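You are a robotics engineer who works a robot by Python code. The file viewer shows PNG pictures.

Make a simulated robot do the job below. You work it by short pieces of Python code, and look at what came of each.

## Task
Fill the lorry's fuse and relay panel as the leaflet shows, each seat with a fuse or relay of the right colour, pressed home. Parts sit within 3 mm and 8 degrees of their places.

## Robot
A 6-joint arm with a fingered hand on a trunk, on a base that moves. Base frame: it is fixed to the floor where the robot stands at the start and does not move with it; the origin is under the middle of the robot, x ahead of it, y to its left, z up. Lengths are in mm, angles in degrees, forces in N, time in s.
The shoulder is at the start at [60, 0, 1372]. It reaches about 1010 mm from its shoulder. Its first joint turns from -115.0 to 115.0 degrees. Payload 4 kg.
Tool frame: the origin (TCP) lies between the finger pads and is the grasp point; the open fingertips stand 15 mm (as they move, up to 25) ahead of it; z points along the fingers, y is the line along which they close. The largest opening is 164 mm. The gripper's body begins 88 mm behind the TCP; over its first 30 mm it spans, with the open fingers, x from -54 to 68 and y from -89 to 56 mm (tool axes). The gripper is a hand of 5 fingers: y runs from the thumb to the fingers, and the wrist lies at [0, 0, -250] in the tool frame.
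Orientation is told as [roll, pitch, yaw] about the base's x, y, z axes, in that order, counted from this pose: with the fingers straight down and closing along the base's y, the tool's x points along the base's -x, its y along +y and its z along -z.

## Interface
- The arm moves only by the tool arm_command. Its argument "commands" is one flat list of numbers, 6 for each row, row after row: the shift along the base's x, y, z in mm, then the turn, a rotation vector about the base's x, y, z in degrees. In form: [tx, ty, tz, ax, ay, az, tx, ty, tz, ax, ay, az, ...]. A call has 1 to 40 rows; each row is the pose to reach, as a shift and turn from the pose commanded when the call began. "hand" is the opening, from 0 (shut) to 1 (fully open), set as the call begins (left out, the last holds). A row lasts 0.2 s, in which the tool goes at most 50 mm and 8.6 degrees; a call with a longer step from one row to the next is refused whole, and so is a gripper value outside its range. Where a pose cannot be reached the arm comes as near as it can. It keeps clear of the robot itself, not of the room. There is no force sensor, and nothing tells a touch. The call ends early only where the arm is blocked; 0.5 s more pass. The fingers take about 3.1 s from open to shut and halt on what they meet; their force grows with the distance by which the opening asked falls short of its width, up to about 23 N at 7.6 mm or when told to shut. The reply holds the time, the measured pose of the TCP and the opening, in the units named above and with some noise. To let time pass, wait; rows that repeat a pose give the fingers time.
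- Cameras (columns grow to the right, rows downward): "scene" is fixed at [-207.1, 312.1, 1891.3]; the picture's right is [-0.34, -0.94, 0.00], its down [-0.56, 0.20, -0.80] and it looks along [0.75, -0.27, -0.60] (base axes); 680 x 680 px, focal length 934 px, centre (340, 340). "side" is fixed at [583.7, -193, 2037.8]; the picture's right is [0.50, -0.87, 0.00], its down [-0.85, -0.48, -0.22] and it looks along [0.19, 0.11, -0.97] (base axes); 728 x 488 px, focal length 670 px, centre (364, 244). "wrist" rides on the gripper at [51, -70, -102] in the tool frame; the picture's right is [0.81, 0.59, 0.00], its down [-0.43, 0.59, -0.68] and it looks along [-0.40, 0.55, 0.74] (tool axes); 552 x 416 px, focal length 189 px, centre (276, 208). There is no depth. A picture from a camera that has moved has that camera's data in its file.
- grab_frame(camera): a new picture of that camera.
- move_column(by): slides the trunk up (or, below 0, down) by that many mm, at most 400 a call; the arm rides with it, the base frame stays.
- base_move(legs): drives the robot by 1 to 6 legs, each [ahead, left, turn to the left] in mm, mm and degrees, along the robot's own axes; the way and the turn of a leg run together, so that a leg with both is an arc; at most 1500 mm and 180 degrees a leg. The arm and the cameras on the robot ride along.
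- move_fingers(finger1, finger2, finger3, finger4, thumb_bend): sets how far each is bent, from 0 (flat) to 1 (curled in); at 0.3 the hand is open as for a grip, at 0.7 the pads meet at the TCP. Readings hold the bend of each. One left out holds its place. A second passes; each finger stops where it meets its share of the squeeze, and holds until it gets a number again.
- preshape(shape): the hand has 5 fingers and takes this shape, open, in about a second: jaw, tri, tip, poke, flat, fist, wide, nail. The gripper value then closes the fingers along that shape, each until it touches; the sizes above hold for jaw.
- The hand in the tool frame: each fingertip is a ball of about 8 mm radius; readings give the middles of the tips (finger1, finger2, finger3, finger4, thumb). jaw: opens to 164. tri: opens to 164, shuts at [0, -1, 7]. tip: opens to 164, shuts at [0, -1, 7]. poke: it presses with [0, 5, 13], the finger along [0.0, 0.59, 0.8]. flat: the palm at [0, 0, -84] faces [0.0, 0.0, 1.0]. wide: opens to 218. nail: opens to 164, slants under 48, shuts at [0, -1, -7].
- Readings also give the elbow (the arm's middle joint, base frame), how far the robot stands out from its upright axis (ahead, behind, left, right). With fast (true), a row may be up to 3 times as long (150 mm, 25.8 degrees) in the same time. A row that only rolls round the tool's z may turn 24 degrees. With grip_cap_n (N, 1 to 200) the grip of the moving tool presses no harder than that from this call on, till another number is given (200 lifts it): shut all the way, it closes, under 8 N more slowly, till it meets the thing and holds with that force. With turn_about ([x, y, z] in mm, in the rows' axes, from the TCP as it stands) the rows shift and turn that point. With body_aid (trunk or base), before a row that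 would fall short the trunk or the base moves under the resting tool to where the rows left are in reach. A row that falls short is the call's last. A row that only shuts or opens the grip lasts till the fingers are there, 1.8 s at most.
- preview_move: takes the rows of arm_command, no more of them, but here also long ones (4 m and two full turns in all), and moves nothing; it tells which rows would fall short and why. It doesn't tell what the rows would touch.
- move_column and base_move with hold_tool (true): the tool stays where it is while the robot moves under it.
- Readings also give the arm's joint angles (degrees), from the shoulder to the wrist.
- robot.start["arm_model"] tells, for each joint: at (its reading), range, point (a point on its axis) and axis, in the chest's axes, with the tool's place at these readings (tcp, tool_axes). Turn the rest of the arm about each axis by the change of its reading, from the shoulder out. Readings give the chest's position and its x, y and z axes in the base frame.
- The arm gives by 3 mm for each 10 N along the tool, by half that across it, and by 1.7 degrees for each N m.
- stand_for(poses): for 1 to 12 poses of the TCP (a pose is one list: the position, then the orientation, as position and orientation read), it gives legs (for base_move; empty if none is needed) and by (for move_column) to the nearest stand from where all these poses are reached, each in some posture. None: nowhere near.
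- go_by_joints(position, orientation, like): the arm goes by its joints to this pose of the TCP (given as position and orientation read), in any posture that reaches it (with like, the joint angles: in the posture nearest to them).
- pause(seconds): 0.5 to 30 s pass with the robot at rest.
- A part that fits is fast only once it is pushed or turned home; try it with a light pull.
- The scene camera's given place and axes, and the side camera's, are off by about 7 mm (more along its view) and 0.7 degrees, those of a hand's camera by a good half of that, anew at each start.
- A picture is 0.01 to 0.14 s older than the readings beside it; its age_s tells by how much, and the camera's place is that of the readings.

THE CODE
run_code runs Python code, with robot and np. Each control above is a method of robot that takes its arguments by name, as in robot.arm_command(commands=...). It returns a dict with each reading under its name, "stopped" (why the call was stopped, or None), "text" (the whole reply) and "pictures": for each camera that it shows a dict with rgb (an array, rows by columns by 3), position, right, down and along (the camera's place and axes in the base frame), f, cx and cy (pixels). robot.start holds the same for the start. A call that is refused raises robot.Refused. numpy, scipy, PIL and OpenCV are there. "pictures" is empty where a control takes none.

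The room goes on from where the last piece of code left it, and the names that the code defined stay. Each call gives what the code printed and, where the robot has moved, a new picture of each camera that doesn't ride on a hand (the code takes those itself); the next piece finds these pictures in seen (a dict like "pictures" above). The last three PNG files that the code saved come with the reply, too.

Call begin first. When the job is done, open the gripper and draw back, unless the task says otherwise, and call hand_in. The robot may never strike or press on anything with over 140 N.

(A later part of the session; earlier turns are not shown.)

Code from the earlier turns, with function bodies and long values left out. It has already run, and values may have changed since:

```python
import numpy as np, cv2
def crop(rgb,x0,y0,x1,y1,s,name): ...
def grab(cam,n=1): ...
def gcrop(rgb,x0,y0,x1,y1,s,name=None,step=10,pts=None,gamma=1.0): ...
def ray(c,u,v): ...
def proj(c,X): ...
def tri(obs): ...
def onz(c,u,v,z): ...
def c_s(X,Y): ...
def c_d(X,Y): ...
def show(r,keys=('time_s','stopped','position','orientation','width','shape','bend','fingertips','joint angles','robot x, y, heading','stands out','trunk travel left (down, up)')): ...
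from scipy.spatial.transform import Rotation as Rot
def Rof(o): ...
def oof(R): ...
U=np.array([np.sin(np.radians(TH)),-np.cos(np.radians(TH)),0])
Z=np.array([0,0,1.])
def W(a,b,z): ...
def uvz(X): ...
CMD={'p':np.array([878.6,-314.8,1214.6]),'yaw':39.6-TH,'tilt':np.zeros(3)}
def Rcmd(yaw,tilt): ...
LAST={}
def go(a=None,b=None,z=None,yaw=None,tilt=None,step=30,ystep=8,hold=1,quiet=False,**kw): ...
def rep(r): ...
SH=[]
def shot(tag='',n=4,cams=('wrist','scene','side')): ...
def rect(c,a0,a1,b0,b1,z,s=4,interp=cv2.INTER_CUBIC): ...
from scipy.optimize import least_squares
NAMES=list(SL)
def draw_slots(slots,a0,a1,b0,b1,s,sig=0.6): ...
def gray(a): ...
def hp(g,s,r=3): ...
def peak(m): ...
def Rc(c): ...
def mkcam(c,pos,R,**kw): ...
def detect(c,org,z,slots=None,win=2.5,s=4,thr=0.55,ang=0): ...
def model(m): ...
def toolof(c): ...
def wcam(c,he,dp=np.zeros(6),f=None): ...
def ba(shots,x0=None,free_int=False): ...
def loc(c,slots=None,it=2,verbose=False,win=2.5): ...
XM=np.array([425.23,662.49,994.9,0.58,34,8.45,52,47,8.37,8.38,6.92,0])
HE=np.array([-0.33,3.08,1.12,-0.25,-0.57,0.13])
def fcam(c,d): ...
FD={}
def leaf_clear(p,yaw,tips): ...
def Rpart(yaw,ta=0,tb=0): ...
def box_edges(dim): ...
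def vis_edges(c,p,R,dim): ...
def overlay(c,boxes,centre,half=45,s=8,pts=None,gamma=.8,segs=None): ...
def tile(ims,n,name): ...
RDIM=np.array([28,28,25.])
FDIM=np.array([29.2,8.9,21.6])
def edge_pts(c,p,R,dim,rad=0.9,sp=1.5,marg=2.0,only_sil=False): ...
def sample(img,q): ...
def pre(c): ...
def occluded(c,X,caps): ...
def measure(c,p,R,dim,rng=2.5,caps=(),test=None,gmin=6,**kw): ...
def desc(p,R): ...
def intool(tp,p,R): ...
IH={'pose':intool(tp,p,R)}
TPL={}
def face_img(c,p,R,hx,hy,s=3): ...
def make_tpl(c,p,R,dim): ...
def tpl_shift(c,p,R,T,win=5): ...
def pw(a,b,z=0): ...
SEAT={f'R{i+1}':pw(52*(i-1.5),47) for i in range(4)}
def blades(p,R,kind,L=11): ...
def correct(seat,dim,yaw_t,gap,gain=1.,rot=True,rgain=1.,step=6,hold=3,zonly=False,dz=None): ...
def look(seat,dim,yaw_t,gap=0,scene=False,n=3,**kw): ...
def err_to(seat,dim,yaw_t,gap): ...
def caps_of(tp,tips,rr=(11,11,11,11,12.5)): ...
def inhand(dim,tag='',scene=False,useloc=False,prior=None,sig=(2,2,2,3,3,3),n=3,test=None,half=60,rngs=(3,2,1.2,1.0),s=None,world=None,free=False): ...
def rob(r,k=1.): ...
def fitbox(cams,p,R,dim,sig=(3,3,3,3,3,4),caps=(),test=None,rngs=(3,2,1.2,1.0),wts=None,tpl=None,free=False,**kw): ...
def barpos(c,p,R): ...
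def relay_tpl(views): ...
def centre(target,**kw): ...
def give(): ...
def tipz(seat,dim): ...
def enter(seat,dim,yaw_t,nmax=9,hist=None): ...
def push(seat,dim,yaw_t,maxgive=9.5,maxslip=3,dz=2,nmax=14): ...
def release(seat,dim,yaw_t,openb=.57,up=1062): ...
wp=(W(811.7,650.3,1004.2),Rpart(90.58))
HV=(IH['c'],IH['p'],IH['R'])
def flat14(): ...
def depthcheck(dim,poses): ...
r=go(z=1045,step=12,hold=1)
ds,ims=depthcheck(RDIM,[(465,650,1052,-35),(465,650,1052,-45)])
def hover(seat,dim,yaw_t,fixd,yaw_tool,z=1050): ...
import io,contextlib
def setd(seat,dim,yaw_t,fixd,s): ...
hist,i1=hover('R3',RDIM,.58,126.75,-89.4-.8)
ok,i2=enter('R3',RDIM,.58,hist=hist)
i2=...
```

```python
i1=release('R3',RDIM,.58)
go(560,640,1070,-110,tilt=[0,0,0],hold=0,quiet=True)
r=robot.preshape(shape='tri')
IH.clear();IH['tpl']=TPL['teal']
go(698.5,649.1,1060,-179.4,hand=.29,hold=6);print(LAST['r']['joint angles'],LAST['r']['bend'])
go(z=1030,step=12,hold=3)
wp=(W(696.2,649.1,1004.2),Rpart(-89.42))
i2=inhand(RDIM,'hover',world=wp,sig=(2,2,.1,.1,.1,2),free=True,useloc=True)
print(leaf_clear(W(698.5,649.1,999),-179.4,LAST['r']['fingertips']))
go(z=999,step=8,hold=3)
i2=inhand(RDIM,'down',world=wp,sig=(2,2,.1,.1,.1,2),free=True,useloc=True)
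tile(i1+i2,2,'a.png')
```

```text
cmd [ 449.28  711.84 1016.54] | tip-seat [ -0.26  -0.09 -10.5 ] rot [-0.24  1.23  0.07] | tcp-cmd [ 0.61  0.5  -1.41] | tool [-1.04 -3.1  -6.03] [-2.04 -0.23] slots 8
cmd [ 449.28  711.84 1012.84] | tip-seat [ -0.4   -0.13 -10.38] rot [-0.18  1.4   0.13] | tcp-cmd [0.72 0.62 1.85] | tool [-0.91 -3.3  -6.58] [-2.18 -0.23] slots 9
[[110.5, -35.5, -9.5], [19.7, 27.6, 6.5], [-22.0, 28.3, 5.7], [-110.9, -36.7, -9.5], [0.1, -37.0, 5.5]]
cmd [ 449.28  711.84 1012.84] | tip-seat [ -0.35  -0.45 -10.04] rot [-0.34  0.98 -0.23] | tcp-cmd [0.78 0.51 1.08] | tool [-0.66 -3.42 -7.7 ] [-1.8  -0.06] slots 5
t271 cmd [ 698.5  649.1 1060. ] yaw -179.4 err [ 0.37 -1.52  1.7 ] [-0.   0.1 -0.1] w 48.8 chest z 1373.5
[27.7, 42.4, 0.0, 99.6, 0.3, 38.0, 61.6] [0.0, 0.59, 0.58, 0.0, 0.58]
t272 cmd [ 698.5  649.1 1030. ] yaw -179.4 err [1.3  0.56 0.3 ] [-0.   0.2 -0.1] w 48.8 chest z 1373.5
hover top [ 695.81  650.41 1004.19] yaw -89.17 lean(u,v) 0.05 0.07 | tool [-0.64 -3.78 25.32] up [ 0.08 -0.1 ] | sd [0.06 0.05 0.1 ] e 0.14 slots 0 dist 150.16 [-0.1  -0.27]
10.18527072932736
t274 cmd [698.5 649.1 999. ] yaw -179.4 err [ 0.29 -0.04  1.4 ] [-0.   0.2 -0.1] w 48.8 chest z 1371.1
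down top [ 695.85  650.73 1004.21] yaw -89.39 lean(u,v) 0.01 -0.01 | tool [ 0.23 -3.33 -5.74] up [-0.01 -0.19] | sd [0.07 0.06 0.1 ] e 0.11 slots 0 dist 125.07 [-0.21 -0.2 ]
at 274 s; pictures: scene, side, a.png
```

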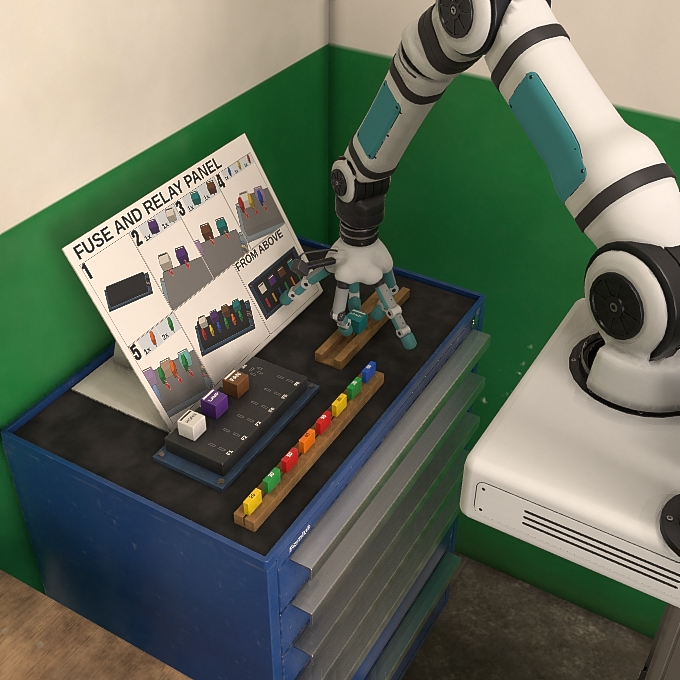

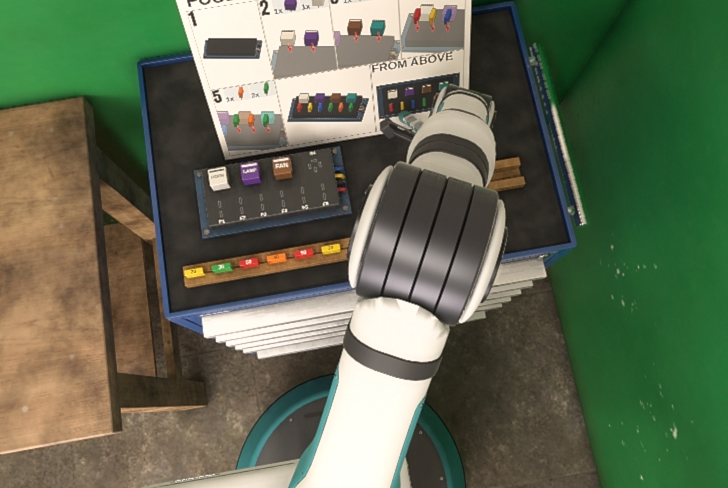

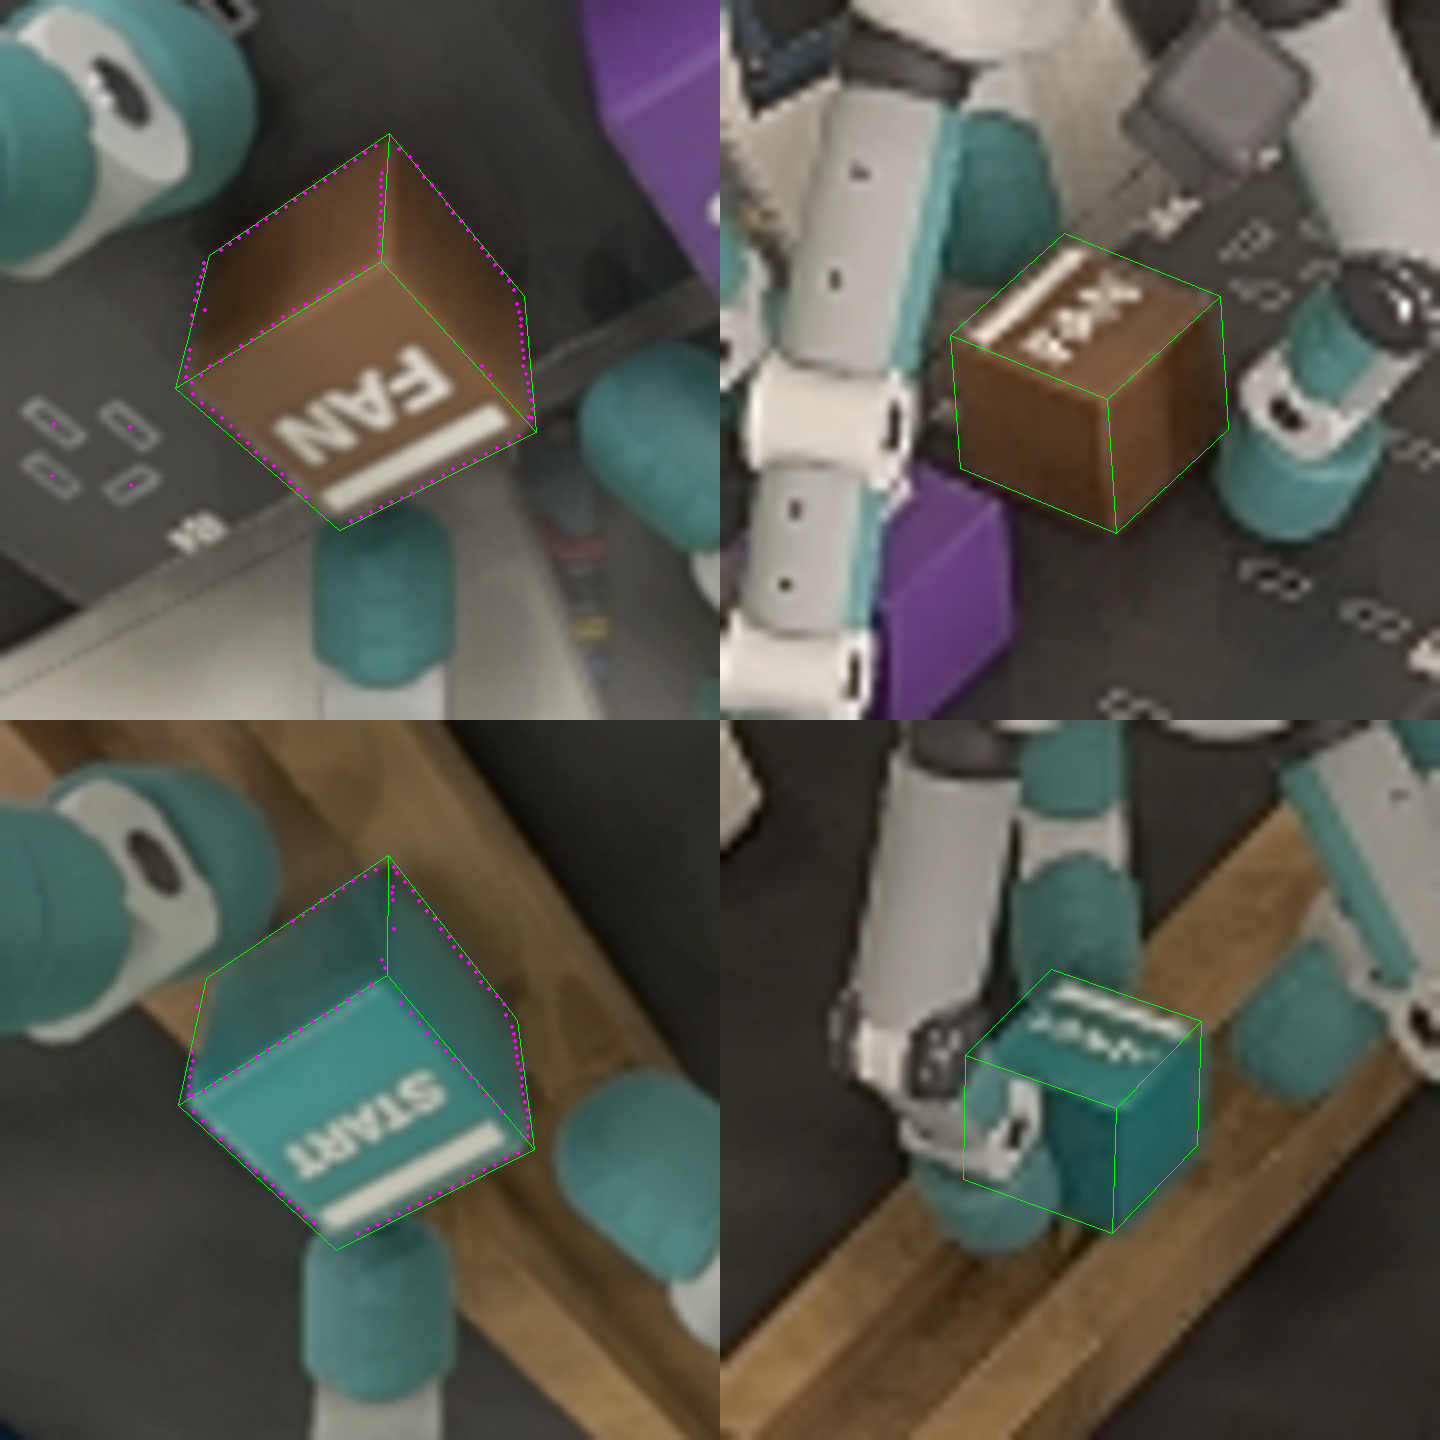

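```python
r=go(hand=0.05,hold=7);print(r['bend'],r['fingertips'])
i1=inhand(RDIM,'shut')
go(z=1018,step=5,hold=0,quiet=True);r=go(z=1045,step=12,hold=1);flat14()
go(z=1065,step=12,hold=1,quiet=True)
i1=inhand(RDIM,'lifted')
go(600,640,1068,-70,step=25,hold=0,quiet=True)
ds,ims=depthcheck(RDIM,[(475,648,1052,-35),(475,648,1052,-45)])
tile(ims,2,'a.png')
```

```text
t276 cmd [698.5 649.1 999. ] yaw -179.4 err [ 0.37 -0.1   1.8 ] [-0.   0.2 -0.1] w 25.3 chest z 1371.1
[0.27, 0.64, 0.64, 0.2, 0.64] [[89.4, -29.2, 4.1], [11.2, 17.8, 5.7], [-10.8, 16.5, 7.6], [-95.3, -31.6, 1.9], [-0.2, -21.7, 7.4]]
shut top [ 697.03  650.   1004.95] yaw -89.52 lean(u,v) -0.29 -3.02 | tool [-0.44 -2.09 -5.98] up [-3.02 -0.52] | sd [0.14 0.11 0.19] e 0.12 slots 0 dist 125.79 []
t279 cmd [ 698.5  649.1 1045. ] yaw -179.4 err [ 0.46 -1.72  2.  ] [-0.   0.2 -0.1] w 25.3 chest z 1371.1
[0.03, 0.64, 0.64, 0.09, 0.63] [[111.0, -35.5, -11.4], [11.2, 14.9, 6.0], [-12.1, 15.6, 6.7], [-110.0, -34.9, -8.6], [0.3, -22.1, 7.1]]
lifted top [ 694.84  649.78 1071.88] yaw -90.63 lean(u,v) -1.29 -2.43 | tool [-0.79 -2.93 -5.63] up [-2.31 -1.36] | sd [0.13 0.1  0.18] e 0.15 slots 0 dist 125.75 []
w top [ 479.06  645.72 1057.65] yaw 53.73 lean(u,v) 2.32 1.96 | tool [-0.47 -3.31 -6.22] up [-2.82 -0.85] | sd [0.07 0.18 0.21] e 0.16 slots 8 dist 124.99 []
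w+s top [ 478.77  646.73 1056.38] yaw 53.68 lean(u,v) 2.69 1.87 | tool [-1.13 -2.48 -4.96] up [-2.95 -1.2 ] | sd [0.04 0.1  0.11] e 0.15 slots 8 dist 126.63 [0.17 0.14 0.3 ]
dray 1.6452581390203846
w top [ 478.45  646.02 1057.88] yaw 44.29 lean(u,v) 2.60 1.75 | tool [-0.48 -3.33 -6.25] up [-2.86 -0.86] | sd [0.04 0.18 0.21] e 0.15 slots 8 dist 124.96 []
w+s top [ 478.32  647.18 1056.46] yaw 44.30 lean(u,v) 2.69 1.95 | tool [-1.22 -2.41 -4.84] up [-3.07 -0.79] | sd [0.04 0.11 0.12] e 0.11 slots 8 dist 126.80 [0.25 0.28 0.4 ]
dray 1.8389008339609347
at 290 s; pictures: scene, side, a.png
```

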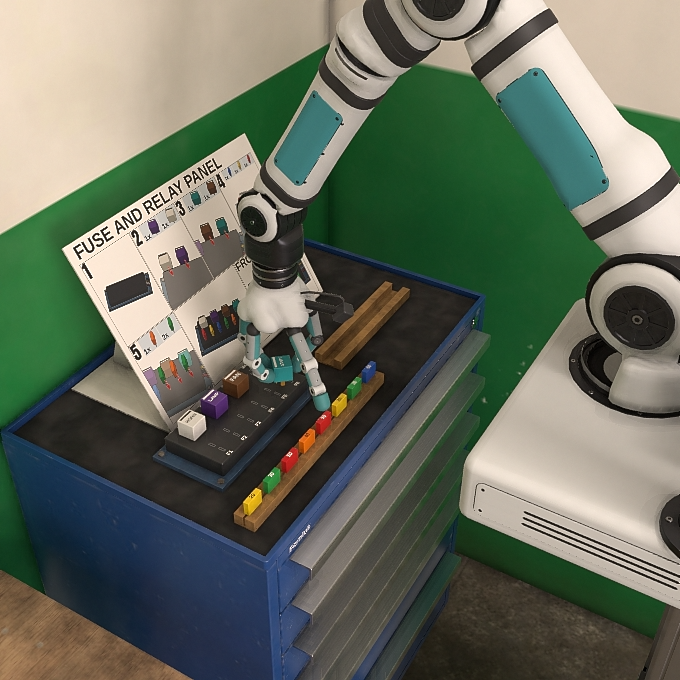

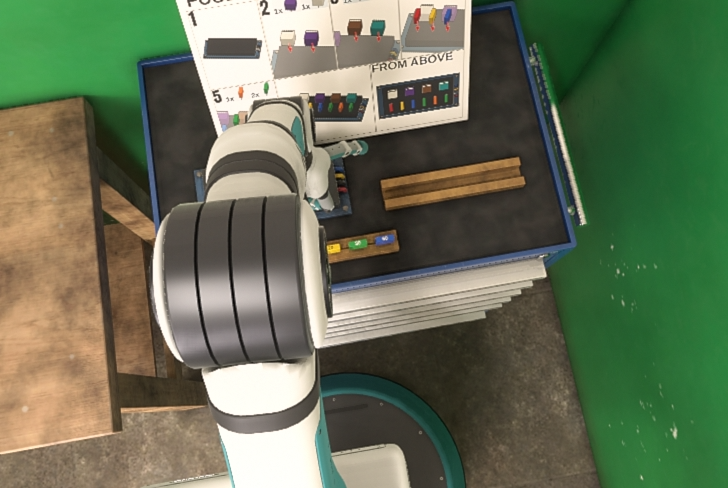

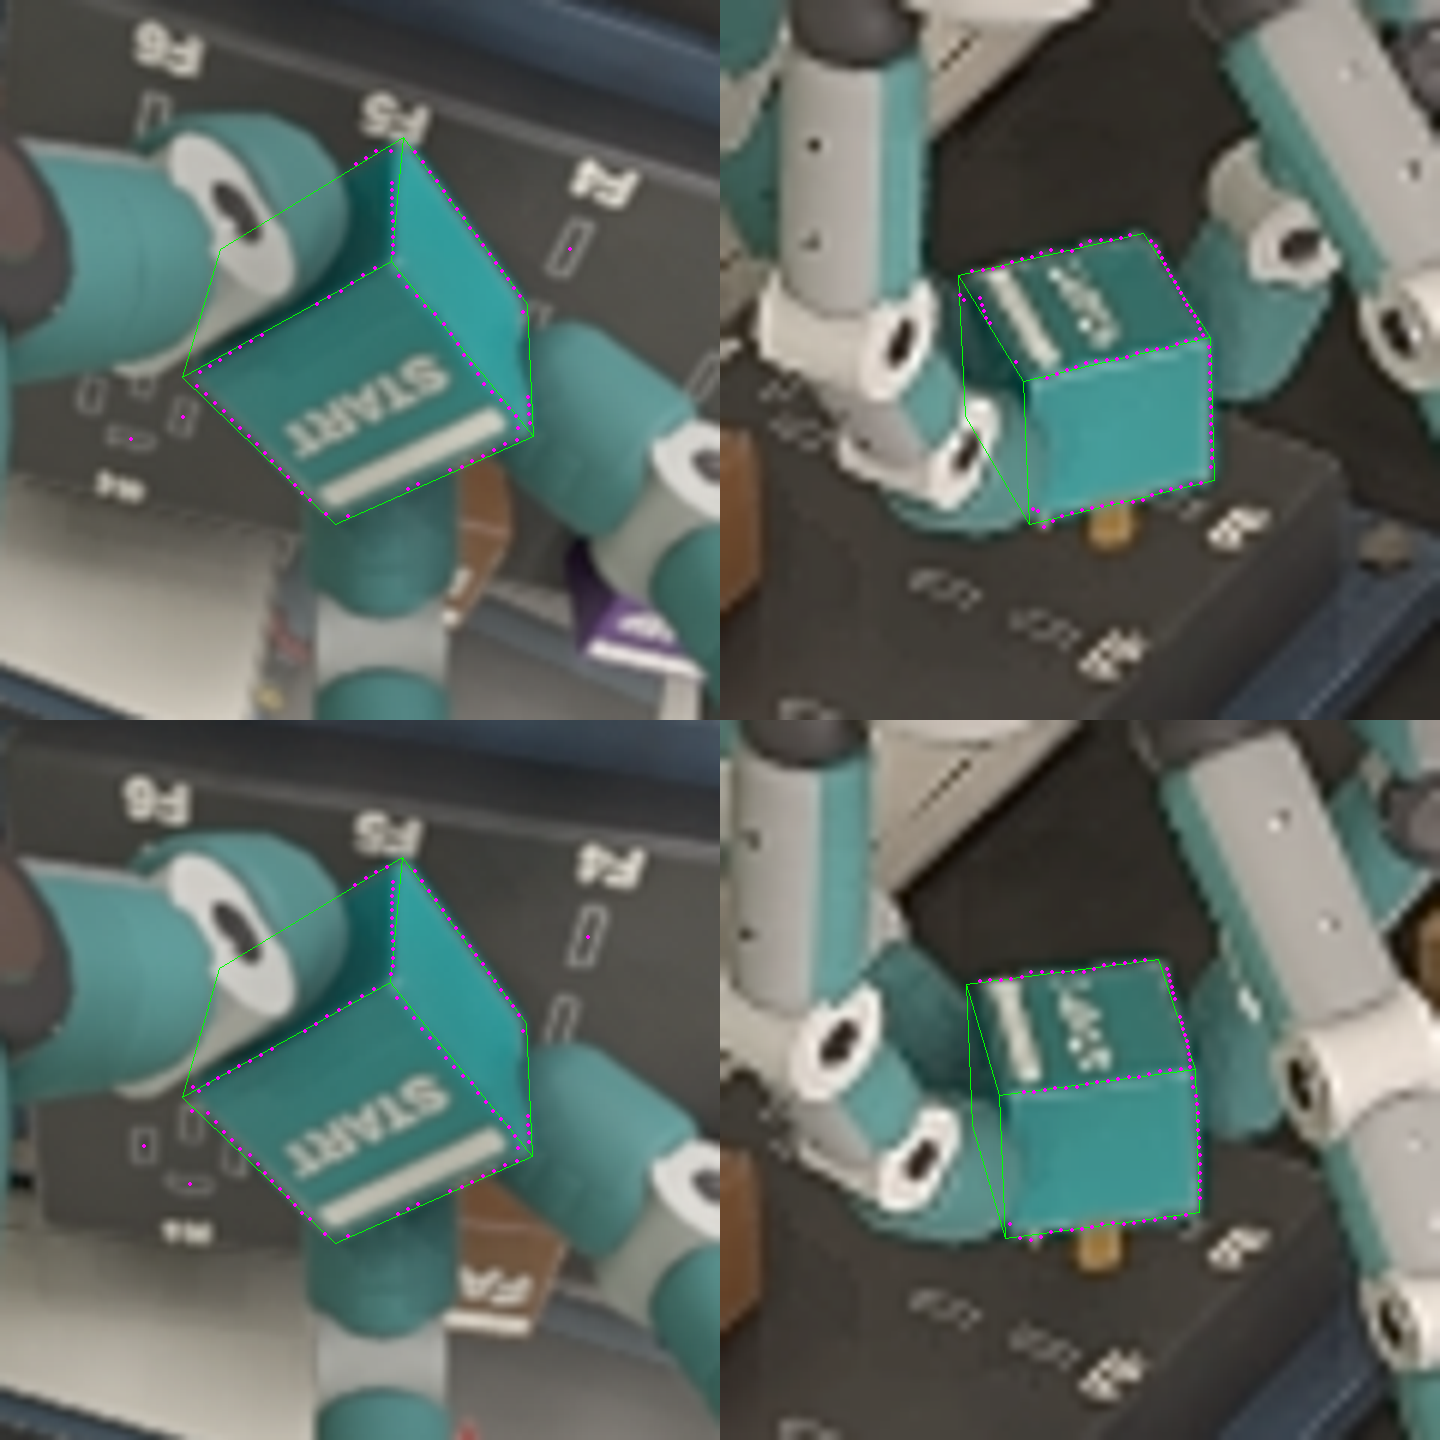

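```python
hist,i1=hover('R4',RDIM,.58,126.72,-88.4)
print(CMD['tilt'])
ok,i2=enter('R4',RDIM,.58,hist=hist)
if ok: i2=push('R4',RDIM,.58,maxgive=9)
tile(i1+i2,2,'a.png')
```

```text
cmd [ 501.46  712.66 1050.  ] | tip-seat [-2.31 -0.06 24.52] rot [1.78 3.77 0.8 ] | tcp-cmd [ 0.11 -1.21  0.49] | tool [-1.28 -2.26 -4.66] [-3.79 -1.89] slots 6
cmd [ 501.95  713.58 1034.44] | tip-seat [ 0.54 -0.04  9.04] rot [-0.41 -0.27 -0.35] | tcp-cmd [ 0.28 -0.79  0.41] | tool [-1.   -2.63 -5.26] [-3.25 -1.07] slots 5
cmd [ 501.6   713.47 1031.63] | tip-seat [ 0.87 -0.11  5.58] rot [ 0.01 -0.13 -0.23] | tcp-cmd [ 1.03 -0.99 -0.19] | tool [-0.76 -2.93 -5.66] [-3.16 -1.18] slots 4
cmd [ 501.08  713.54 1029.85] | tip-seat [0.26 0.99 4.56] rot [ 0.1  -0.09 -0.06] | tcp-cmd [ 0.91 -0.05  0.6 ] | tool [-0.94 -2.73 -5.38] [-3.14 -1.24] slots 5
dray 0.6273308023194772
[-3.36 -1.    0.  ]
cmd [ 500.77  713.07 1028.55] | tip-seat [-0.04 -0.33  3.45] rot [-0.07 -0.32 -0.25] | tcp-cmd [ 0.97 -0.55  0.46] | tool [-0.76 -2.97 -5.72] [-2.92 -1.07] slots 5
cmd [ 500.79  713.18 1027.25] | tip-seat [-0.19 -0.29  1.48] rot [-0.31 -0.42 -0.35] | tcp-cmd [ 0.86 -0.36 -0.4 ] | tool [-0.65 -3.09 -5.91] [-2.85 -0.87] slots 4
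cmd [ 500.84  713.25 1026.25] | tip-seat [-0.5  -0.21  0.76] rot [-0.28 -0.46 -0.57] | tcp-cmd [ 0.66 -0.19 -0.35] | tool [-0.49 -3.27 -6.14] [-2.82 -0.87] slots 5
cmd [ 500.94  713.3  1025.25] | tip-seat [-0.64 -0.24 -0.71] rot [-0.27 -0.03 -0.34] | tcp-cmd [ 0.55 -0.36 -0.73] | tool [-0.61 -3.18 -6.06] [-3.22 -0.88] slots 5
cmd [ 500.94  713.3  1024.25] | tip-seat [-0.66 -0.43 -1.03] rot [-0.99  0.52 -0.39] | tcp-cmd [ 0.9  -0.02 -0.31] | tool [-0.59 -3.27 -6.29] [-3.75 -0.3 ] slots 4
cmd [ 500.94  713.3  1023.25] | tip-seat [-0.67 -0.53 -0.99] rot [-0.55  0.53 -0.38] | tcp-cmd [ 0.91 -0.36  0.79] | tool [-0.58 -3.3  -6.24] [-3.75 -0.65] slots 4
cmd [ 500.94  713.3  1022.25] | tip-seat [-0.67 -0.48 -1.29] rot [-0.5   0.08 -0.44] | tcp-cmd [ 0.68 -0.32  1.38] | tool [-0.54 -3.31 -6.37] [-3.32 -0.69] slots 4
cmd [ 500.94  713.3  1021.25] | tip-seat [-0.68 -0.61 -1.79] rot [-0.32  0.11 -0.53] | tcp-cmd [ 0.73 -0.49  1.71] | tool [-0.51 -3.38 -6.53] [-3.38 -0.76] slots 5
cmd [ 500.94  713.3  1020.25] | tip-seat [-0.62 -0.5  -2.25] rot [-0.6  -0.28 -0.57] | tcp-cmd [ 0.57 -0.26  2.25] | tool [-0.49 -3.33 -6.54] [-3.01 -0.54] slots 4
entered
cmd [ 500.94  713.3  1018.25] | tip-seat [-0.61 -0.16 -4.08] rot [-0.38  0.34 -0.24] | tcp-cmd [ 0.73 -0.29  2.6 ] | tool [-0.71 -3.11 -6.35] [-3.53 -0.81] slots 5
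cmd [ 500.94  713.3  1016.25] | tip-seat [-0.63 -0.23 -4.56] rot [-0.44  0.59 -0.09] | tcp-cmd [ 0.78 -0.33  4.02] | tool [-0.81 -3.09 -6.45] [-3.87 -0.62] slots 5
cmd [ 500.94  713.3  1014.25] | tip-seat [-0.66 -0.41 -5.19] rot [-1.02  0.16 -0.26] | tcp-cmd [0.67 0.14 4.79] | tool [-0.65 -3.4  -7.03] [-3.45 -0.26] slots 5
cmd [ 500.94  713.3  1012.25] | tip-seat [-0.65 -0.45 -5.64] rot [-0.98  0.22 -0.26] | tcp-cmd [0.73 0.22 6.14] | tool [-0.64 -3.56 -7.24] [-3.43 -0.3 ] slots 5
cmd [ 500.94  713.3  1010.25] | tip-seat [-0.55 -0.38 -9.1 ] rot [-0.66  0.41 -0.2 ] | tcp-cmd [0.87 0.13 4.87] | tool [-0.71 -3.59 -7.04] [-3.72 -0.62] slots 6
cmd [ 500.94  713.3  1008.25] | tip-seat [ -0.57  -0.33 -10.01] rot [-0.56  0.72 -0.36] | tcp-cmd [0.85 0.29 5.9 ] | tool [-0.91 -3.78 -7.09] [-4.03 -0.73] slots 5
cmd [ 500.94  713.3  1006.25] | tip-seat [-0.58 -0.51 -9.96] rot [-0.6   0.91 -0.51] | tcp-cmd [0.91 0.41 7.56] | tool [-0.97 -4.05 -7.46] [-4.22 -0.69] slots 4
cmd [ 500.94  713.3  1004.25] | tip-seat [-0.59 -0.45 -9.97] rot [-0.48  0.99 -0.58] | tcp-cmd [0.99 0.35 9.33] | tool [-0.94 -4.   -7.69] [-4.27 -0.67] slots 5
give limit
[[111.0, -35.5, -11.4], [11.6, 16.2, 5.7], [-11.7, 15.2, 5.8], [-110.0, -35.7, -8.5], [0.3, -22.1, 7.1]]
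at 307 s; pictures: scene, side, a.png
```

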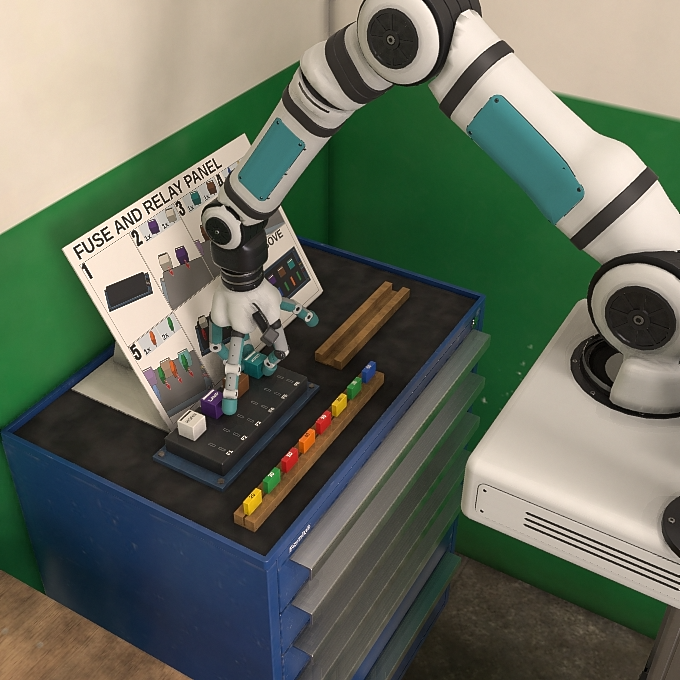

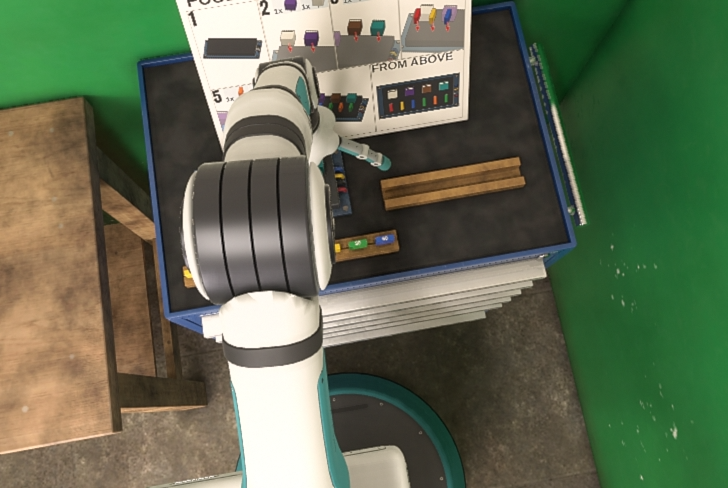

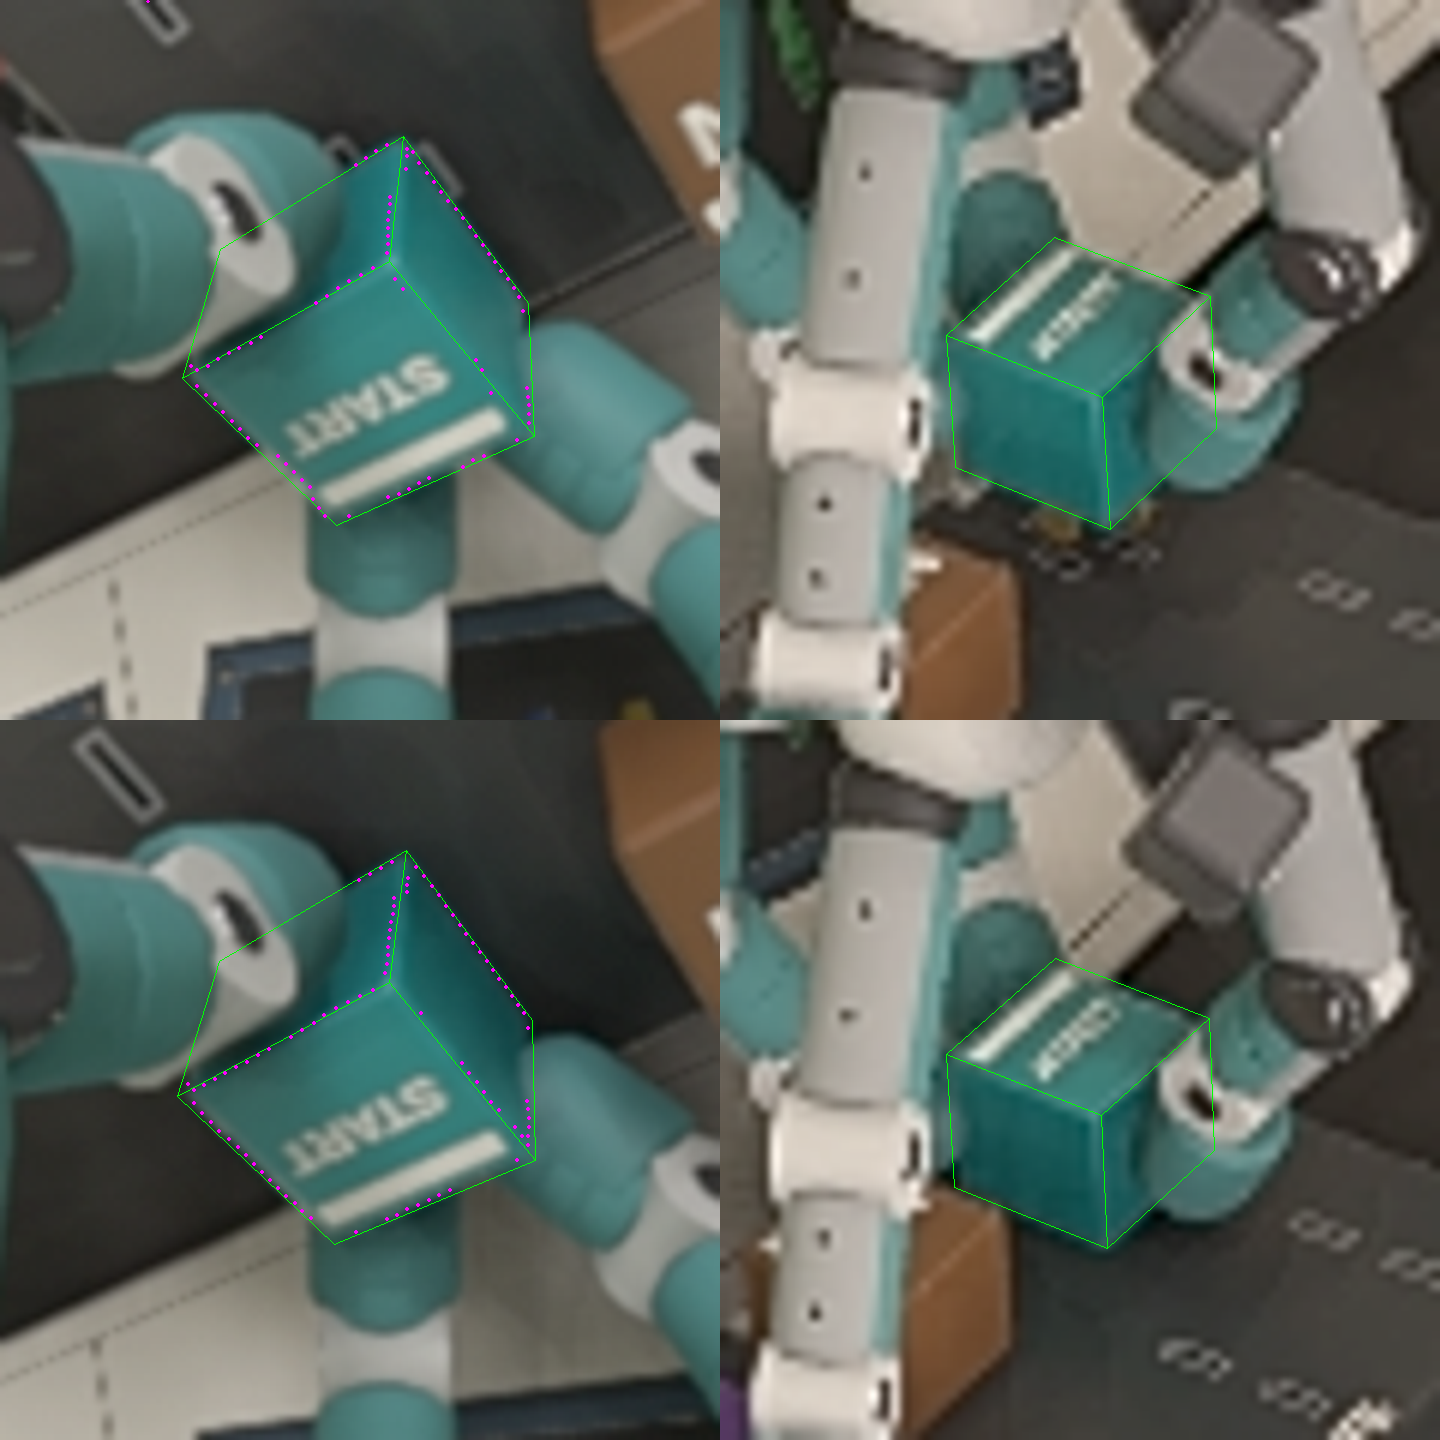

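```python
i1=release('R4',RDIM,.58)
go(450,630,1075,-60,tilt=[0,0,0],hold=0,quiet=True)
r=robot.preshape(shape='tri')
PS=[]
for p in [(430,660,1085,-90),(420,650,1075,-30),(380,640,1075,0),(480,640,1075,0)]:
    go(*p,hold=4,quiet=True);s=shot('panel',4);PS.append(s);c,tp,det=loc(s['wrist']);s['wc']=c;print(len(det))
go(700,560,1090,-60,hold=2,quiet=True)
s=shot('relays',8);cs=fcam(s['scene'],FD['scene']);cd=fcam(s['side'],FD['side'])
nom=[(SEAT[f'R{i}']+25*Z,Rpart(.58),RDIM) for i in (1,2,3,4)]
for k,(p0,R_,_) in enumerate(nom):
    p,R,pts,sd,e=fitbox([cs,cd]+[x['wc'] for x in PS[:2]],p0,R_,RDIM,sig=(2,2,2,.5,.5,2),rngs=(1.5,1,1),free=True);print(k+1,desc(p,R),uvz(p-p0),e)
tile([overlay(cs,nom,SEAT['R2']+26*U+10*Z,60,6),overlay(cd,nom,SEAT['R2']+26*U+10*Z,72,5),overlay(PS[0]['wc'],nom,SEAT['R2']+26*U+10*Z,90,4),overlay(PS[1]['wc'],nom,SEAT['R2']+26*U+10*Z,90,4)],2,'a.png')
```

```text
cmd [ 500.94  713.3  1016.77] | tip-seat [ -0.63  -0.55 -10.  ] rot [-0.57  0.97 -0.6 ] | tcp-cmd [ 0.93  0.16 -1.83] | tool [-0.86 -3.85 -6.28] [-4.11 -0.78] slots 5
cmd [ 500.94  713.3  1013.07] | tip-seat [-0.66 -0.54 -9.97] rot [-0.51  1.   -0.47] | tcp-cmd [0.87 0.01 1.51] | tool [-0.93 -3.72 -6.69] [-4.16 -0.71] slots 4
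[[111.0, -35.5, -11.4], [21.2, 28.8, 6.1], [-20.7, 28.2, 6.3], [-110.0, -35.7, -8.5], [0.7, -37.1, 6.4]]
cmd [ 500.94  713.3  1013.07] | tip-seat [ -0.54  -0.53 -10.  ] rot [-0.58  0.86 -0.72] | tcp-cmd [ 0.29 -1.13  0.74] | tool [-1.63 -2.57 -7.41] [-4.15 -0.74] slots 2
12
12
8
12
1 top [ 346.71  708.52 1020.23] yaw 2.16 lean(u,v) 0.23 -0.50 [-0.04 -0.18  0.33] 0.12782275559890333
2 top [ 398.26  708.48 1020.  ] yaw 1.11 lean(u,v) 0.09 -0.04 [-0.5  -0.74  0.1 ] 0.13186326724851902
3 top [ 450.21  708.71 1020.38] yaw 0.14 lean(u,v) -0.12 -0.32 [-0.54 -1.04  0.48] 0.13229531085092305
4 top [ 502.36  709.74 1019.81] yaw -0.70 lean(u,v) -0.41 -0.20 [-0.39 -0.54 -0.09] 0.1139963292428759
at 325 s; pictures: scene, side, a.png
```

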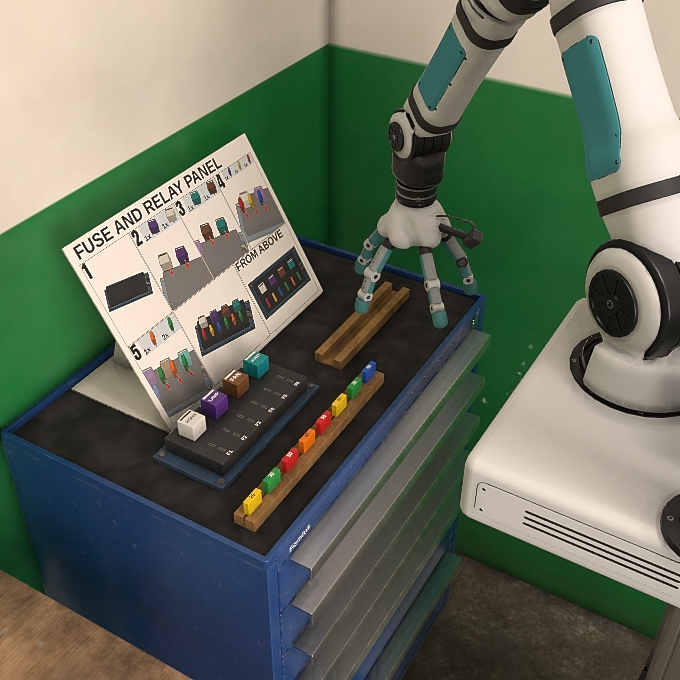

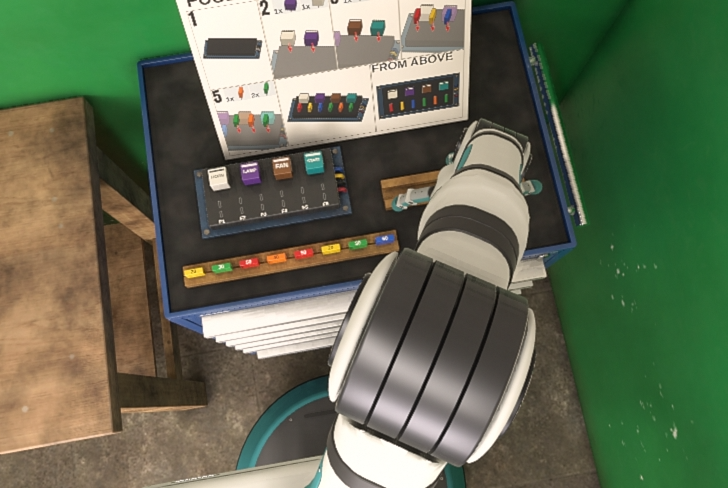

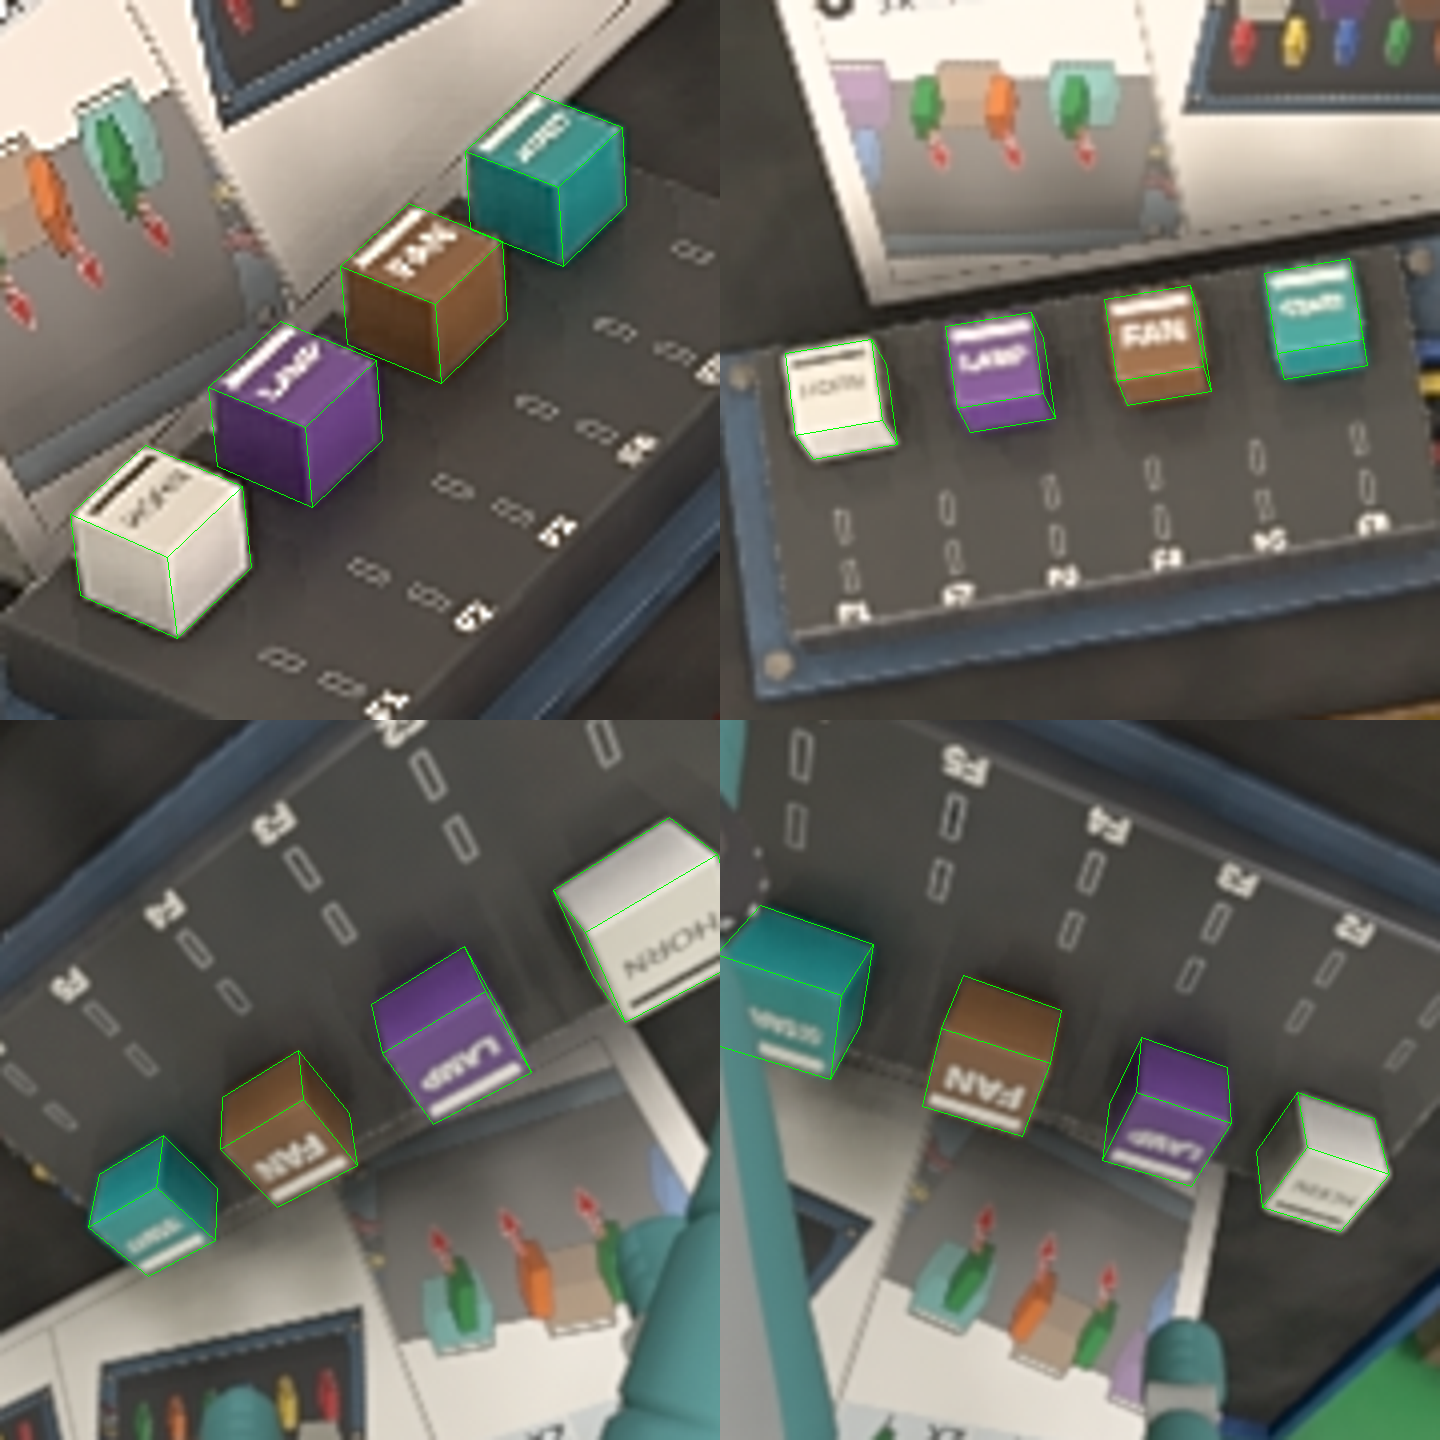

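```python
for s in SH[:15]: s['wc']=loc(s['wrist'])[0]
RP0=Rpart(.58);LM={}
def lm_build(name,p,hx,hy,views,nbest=5):
    c_=[]
    for c in views:
        q=proj(c,p)[0]
        if not(20<q[0]<532 and 20<q[1]<396): continue
        tp=(c['position'],None);im=face_img(c,p,RP0,hx,hy).astype(np.float32)
        J=np.array([proj(c,p+RP0[:,k])[0]-q for k in(0,1)]);res=np.linalg.svd(J)[1][-1]
        c_.append((res,im))
    med=np.median([(gray(i)-gray(i).mean())/gray(i).std() for r_,i in c_],0)
    c_=[(r_,i) for r_,i in c_ if np.corrcoef(gray(i).ravel(),med.ravel())[0,1]>.75];c_.sort(key=lambda t:-t[0])
    im=np.mean([i for r_,i in c_[:nbest]],0);LM[name]=dict(p=p,hx=hx,hy=hy,im=gray(im),rgb=im,res=np.mean([r_ for r_,i in c_[:nbest]]));return len(c_)
views=[s['wc'] for s in SH[:15]]
for i in range(6): print(lm_build(f'L{i+1}',pw(34*(i-2.5),-20.3),6,4,views+[s['wc'] for s in PS]),end=' ')
for i in range(4): print(lm_build(f'T{i+1}',SEAT[f'R{i+1}']+25.1*Z+RP0[:,1]*4,13,9,[s['wc'] for s in PS],3),end=' ')
def lm_detect(c,win=2.5,caps=()):
    out={}
    for k,L in LM.items():
        p=L['p'];q=proj(c,p)[0]
        if not(14<q[0]<538 and 14<q[1]<402) or (p-c['position'])@c['along']<10: continue
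        J=np.array([proj(c,p+RP0[:,j])[0]-q for j in(0,1)]);sv=np.linalg.svd(J)[1]
        if sv[-1]<.4: continue
        w=round(win*3)/3;im=face_img(c,p,RP0,L['hx']+w+.01,L['hy']+w+.01).astype(np.float32)
        x,y,m=peak(cv2.matchTemplate(gray(im),L['im'],cv2.TM_CCOEFF_NORMED))
        if m<.85: continue
        X=p+RP0[:,0]*(x/3-w)+RP0[:,1]*(w-y/3);out[k]=(proj(c,X)[0],m)
    return out
def loc(c,slots=None,it=2,verbose=False,win=3):
    M,_=model(XM);M.update({k:L['p'] for k,L in LM.items()});dp=np.zeros(6)
    slots=slots or [k for k in NAMES if k[:2] not in FILLED]
    for k in range(it):
        cc=wcam(c,HE,dp);det=detect(cc,XM[:2],XM[2],slots=slots,ang=np.radians(XM[3]),win=win if k==0 else 1.5) if slots else {}
        det.update(lm_detect(cc,win if k==0 else 1.5));ks=list(det)
        if len(ks)<2: return cc,None,det
        P3=np.array([M[k] for k in ks]);q=np.array([det[k][0] for k in ks]);sg=np.array([.2 if k[0]=='T' else .12 for k in ks])[:,None]
        f=lambda d:np.r_[rob(((proj(wcam(c,HE,d),P3)-q)/sg).ravel(),2),d/np.array([1,1,1,.1,.1,.1])]
        o=least_squares(f,dp);dp=o.x
    p,Rt=toolof(c);IH['locres']=dict(zip(ks,np.round(proj(wcam(c,HE,dp),P3)-q,2).tolist()));IH['locsd']=np.sqrt(np.diag(np.linalg.inv(o.jac.T@o.jac)))[:3]
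    return wcam(c,HE,dp),(p+dp[:3],Rot.from_rotvec(dp[3:],degrees=True).as_matrix()@Rt),det
FILLED={'R1','R2','R3','R4'}
print()
for s in PS:
    c,tp,det=loc(s['wrist']);print(uvz(c['position']-s['wc']['position']),{k:v for k,v in IH['locres'].items() if k[0]!='F'})
tile([cv2.resize(L['rgb'].astype(np.uint8),None,fx=4,fy=4) for L in LM.values()],5,'a.png')
```

```text
16 18 19 19 18 15 4 4 3 4 
[-0.01  0.12  0.08] {'L1': [-0.0, 0.04], 'L2': [0.01, 0.04], 'L3': [0.01, 0.04], 'L4': [-0.12, 0.04], 'L5': [-0.08, 0.02], 'L6': [-0.03, 0.0], 'T1': [0.07, 0.04], 'T2': [0.27, -0.06], 'T3': [0.29, -0.1], 'T4': [0.15, 0.01]}
[-0.03  0.14  0.07] {'L1': [0.01, -0.03], 'L2': [0.02, 0.03], 'L3': [0.01, 0.01], 'L4': [0.01, 0.05], 'L5': [-0.01, -0.01], 'L6': [-0.01, 0.01], 'T1': [-0.02, -0.03], 'T2': [-0.13, -0.06], 'T3': [0.07, -0.05]}
[ 0.13  0.22 -0.15] {'L1': [-0.03, 0.0], 'L2': [0.04, 0.01], 'L3': [0.0, 0.06], 'L4': [-0.0, -0.01], 'L5': [0.01, -0.06], 'T1': [-0.02, 0.01], 'T2': [-0.11, -0.06], 'T4': [0.22, 0.24]}
[-0.05  0.16  0.11] {'L2': [0.01, 0.01], 'L3': [0.0, 0.06], 'L4': [0.04, -0.02], 'L5': [0.08, 0.06], 'L6': [0.03, 0.08], 'T2': [-0.29, -0.21], 'T3': [-0.31, -0.22], 'T4': [-0.45, -0.2]}
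at 325 s; pictures: a.png
```

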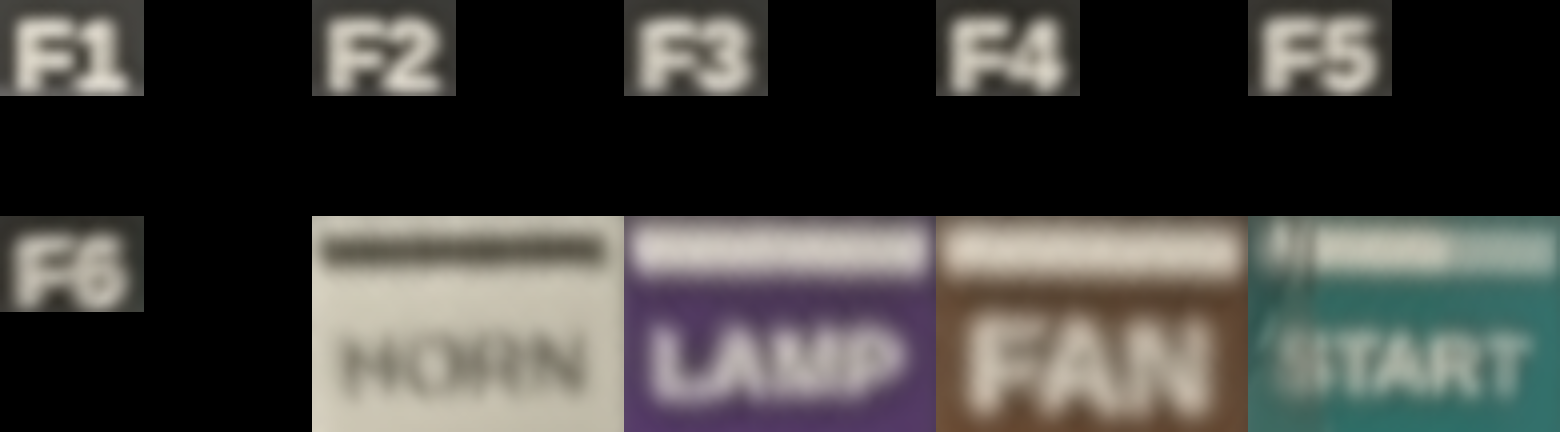

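```python
for zt in (25.1,25.5,25.9):
    for i in range(4): lm_build(f'T{i+1}',SEAT[f'R{i+1}']+zt*Z+RP0[:,1]*4,13,9,[s['wc'] for s in (PS if i<3 else [PS[0],PS[3]])],3)
    rr=[]
    for s in PS:
        det=lm_detect(s['wc']);rr+=[proj(s['wc'],LM[k]['p'])[0]-det[k][0] for k in det if k[0]=='T']
    print(zt,np.sqrt(np.mean(np.square(rr))),len(rr))
FW=[W(u_,v_,1000.9) for u_,v_ in [(287.1,564.9),(331.1,565.3),(375.1,565.7),(419.1,566.15),(463.05,566.6),(507.1,567.05),(551,567.5),(595,567.95)]]
def fuse_tpl(views,p0):
    ims=[]
    for c in views:
        p,R,pts,sd,e=fitbox([c],p0,Rpart(.58),FDIM,sig=(2,2,.05,.05,.05,.3),free=True,rngs=(2,1.3,1))
        g=gray(face_img(c,p,R,9,3));ims.append((g-g.mean())/g.std());print('tpl',desc(p,R),IH['extra'])
    return dict(hx=9,hy=3,im=np.mean(ims,0).astype(np.float32))
def fuse_down(i):
    IH.clear();q=uvz(FW[i])
    go(q[0],q[1]+1,1050,-89.4,tilt=[0,0,0],hand=.16,hold=7,quiet=True)
    go(z=1026,step=12,hold=3,quiet=True);wp=(FW[i],Rpart(.58))
    i1=inhand(FDIM,'hover',world=wp,sig=(2,2,.1,.1,.1,1),free=True,useloc=True,half=45);c1=IH['c']
    go(z=998.4,step=8,hold=3,quiet=True)
    i2=inhand(FDIM,'down',world=wp,sig=(2,2,.1,.1,.1,1),free=True,useloc=True,half=45,n=5)
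    if np.linalg.norm(IH['pose'][0][:2]-[0,-1.0])>.7:
        centre(np.array([0,-1.0]),quiet=True);i2=inhand(FDIM,'centred',world=wp,sig=(2,2,.1,.1,.1,1),free=True,useloc=True,half=45,n=5)
    print(LAST['r']['fingertips'])
    return i1+i2
ims=fuse_down(2)
tile(ims,2,'a.png')
```

```text
25.1 0.17874318592457425 12
25.5 0.10097712667870347 12
25.9 0.04092189896951101 12
hover top [ 375.28  565.57 1000.9 ] yaw 0.20 lean(u,v) -0.02 0.02 | tool [ 1.09 -2.44 24.93] up [0.24 0.09] | sd [0.11 0.09 0.1 ] e 0.14 slots 6 dist 149.81 [0.15 0.  ]
down top [ 374.98  565.58 1000.9 ] yaw 1.19 lean(u,v) -0.01 0.00 | tool [ 0.11 -1.16 -1.64] up [ 0.28 -0.01] | sd [0.08 0.09 0.1 ] e 0.18 slots 6 dist 129.34 [0.09 0.  ]
[[111.7, -37.6, -10.4], [11.7, 17.2, 5.9], [-11.7, 16.9, 6.0], [-113.4, -37.1, -10.7], [-0.1, -21.5, 6.5]]
at 332 s; pictures: scene, side, a.png
```

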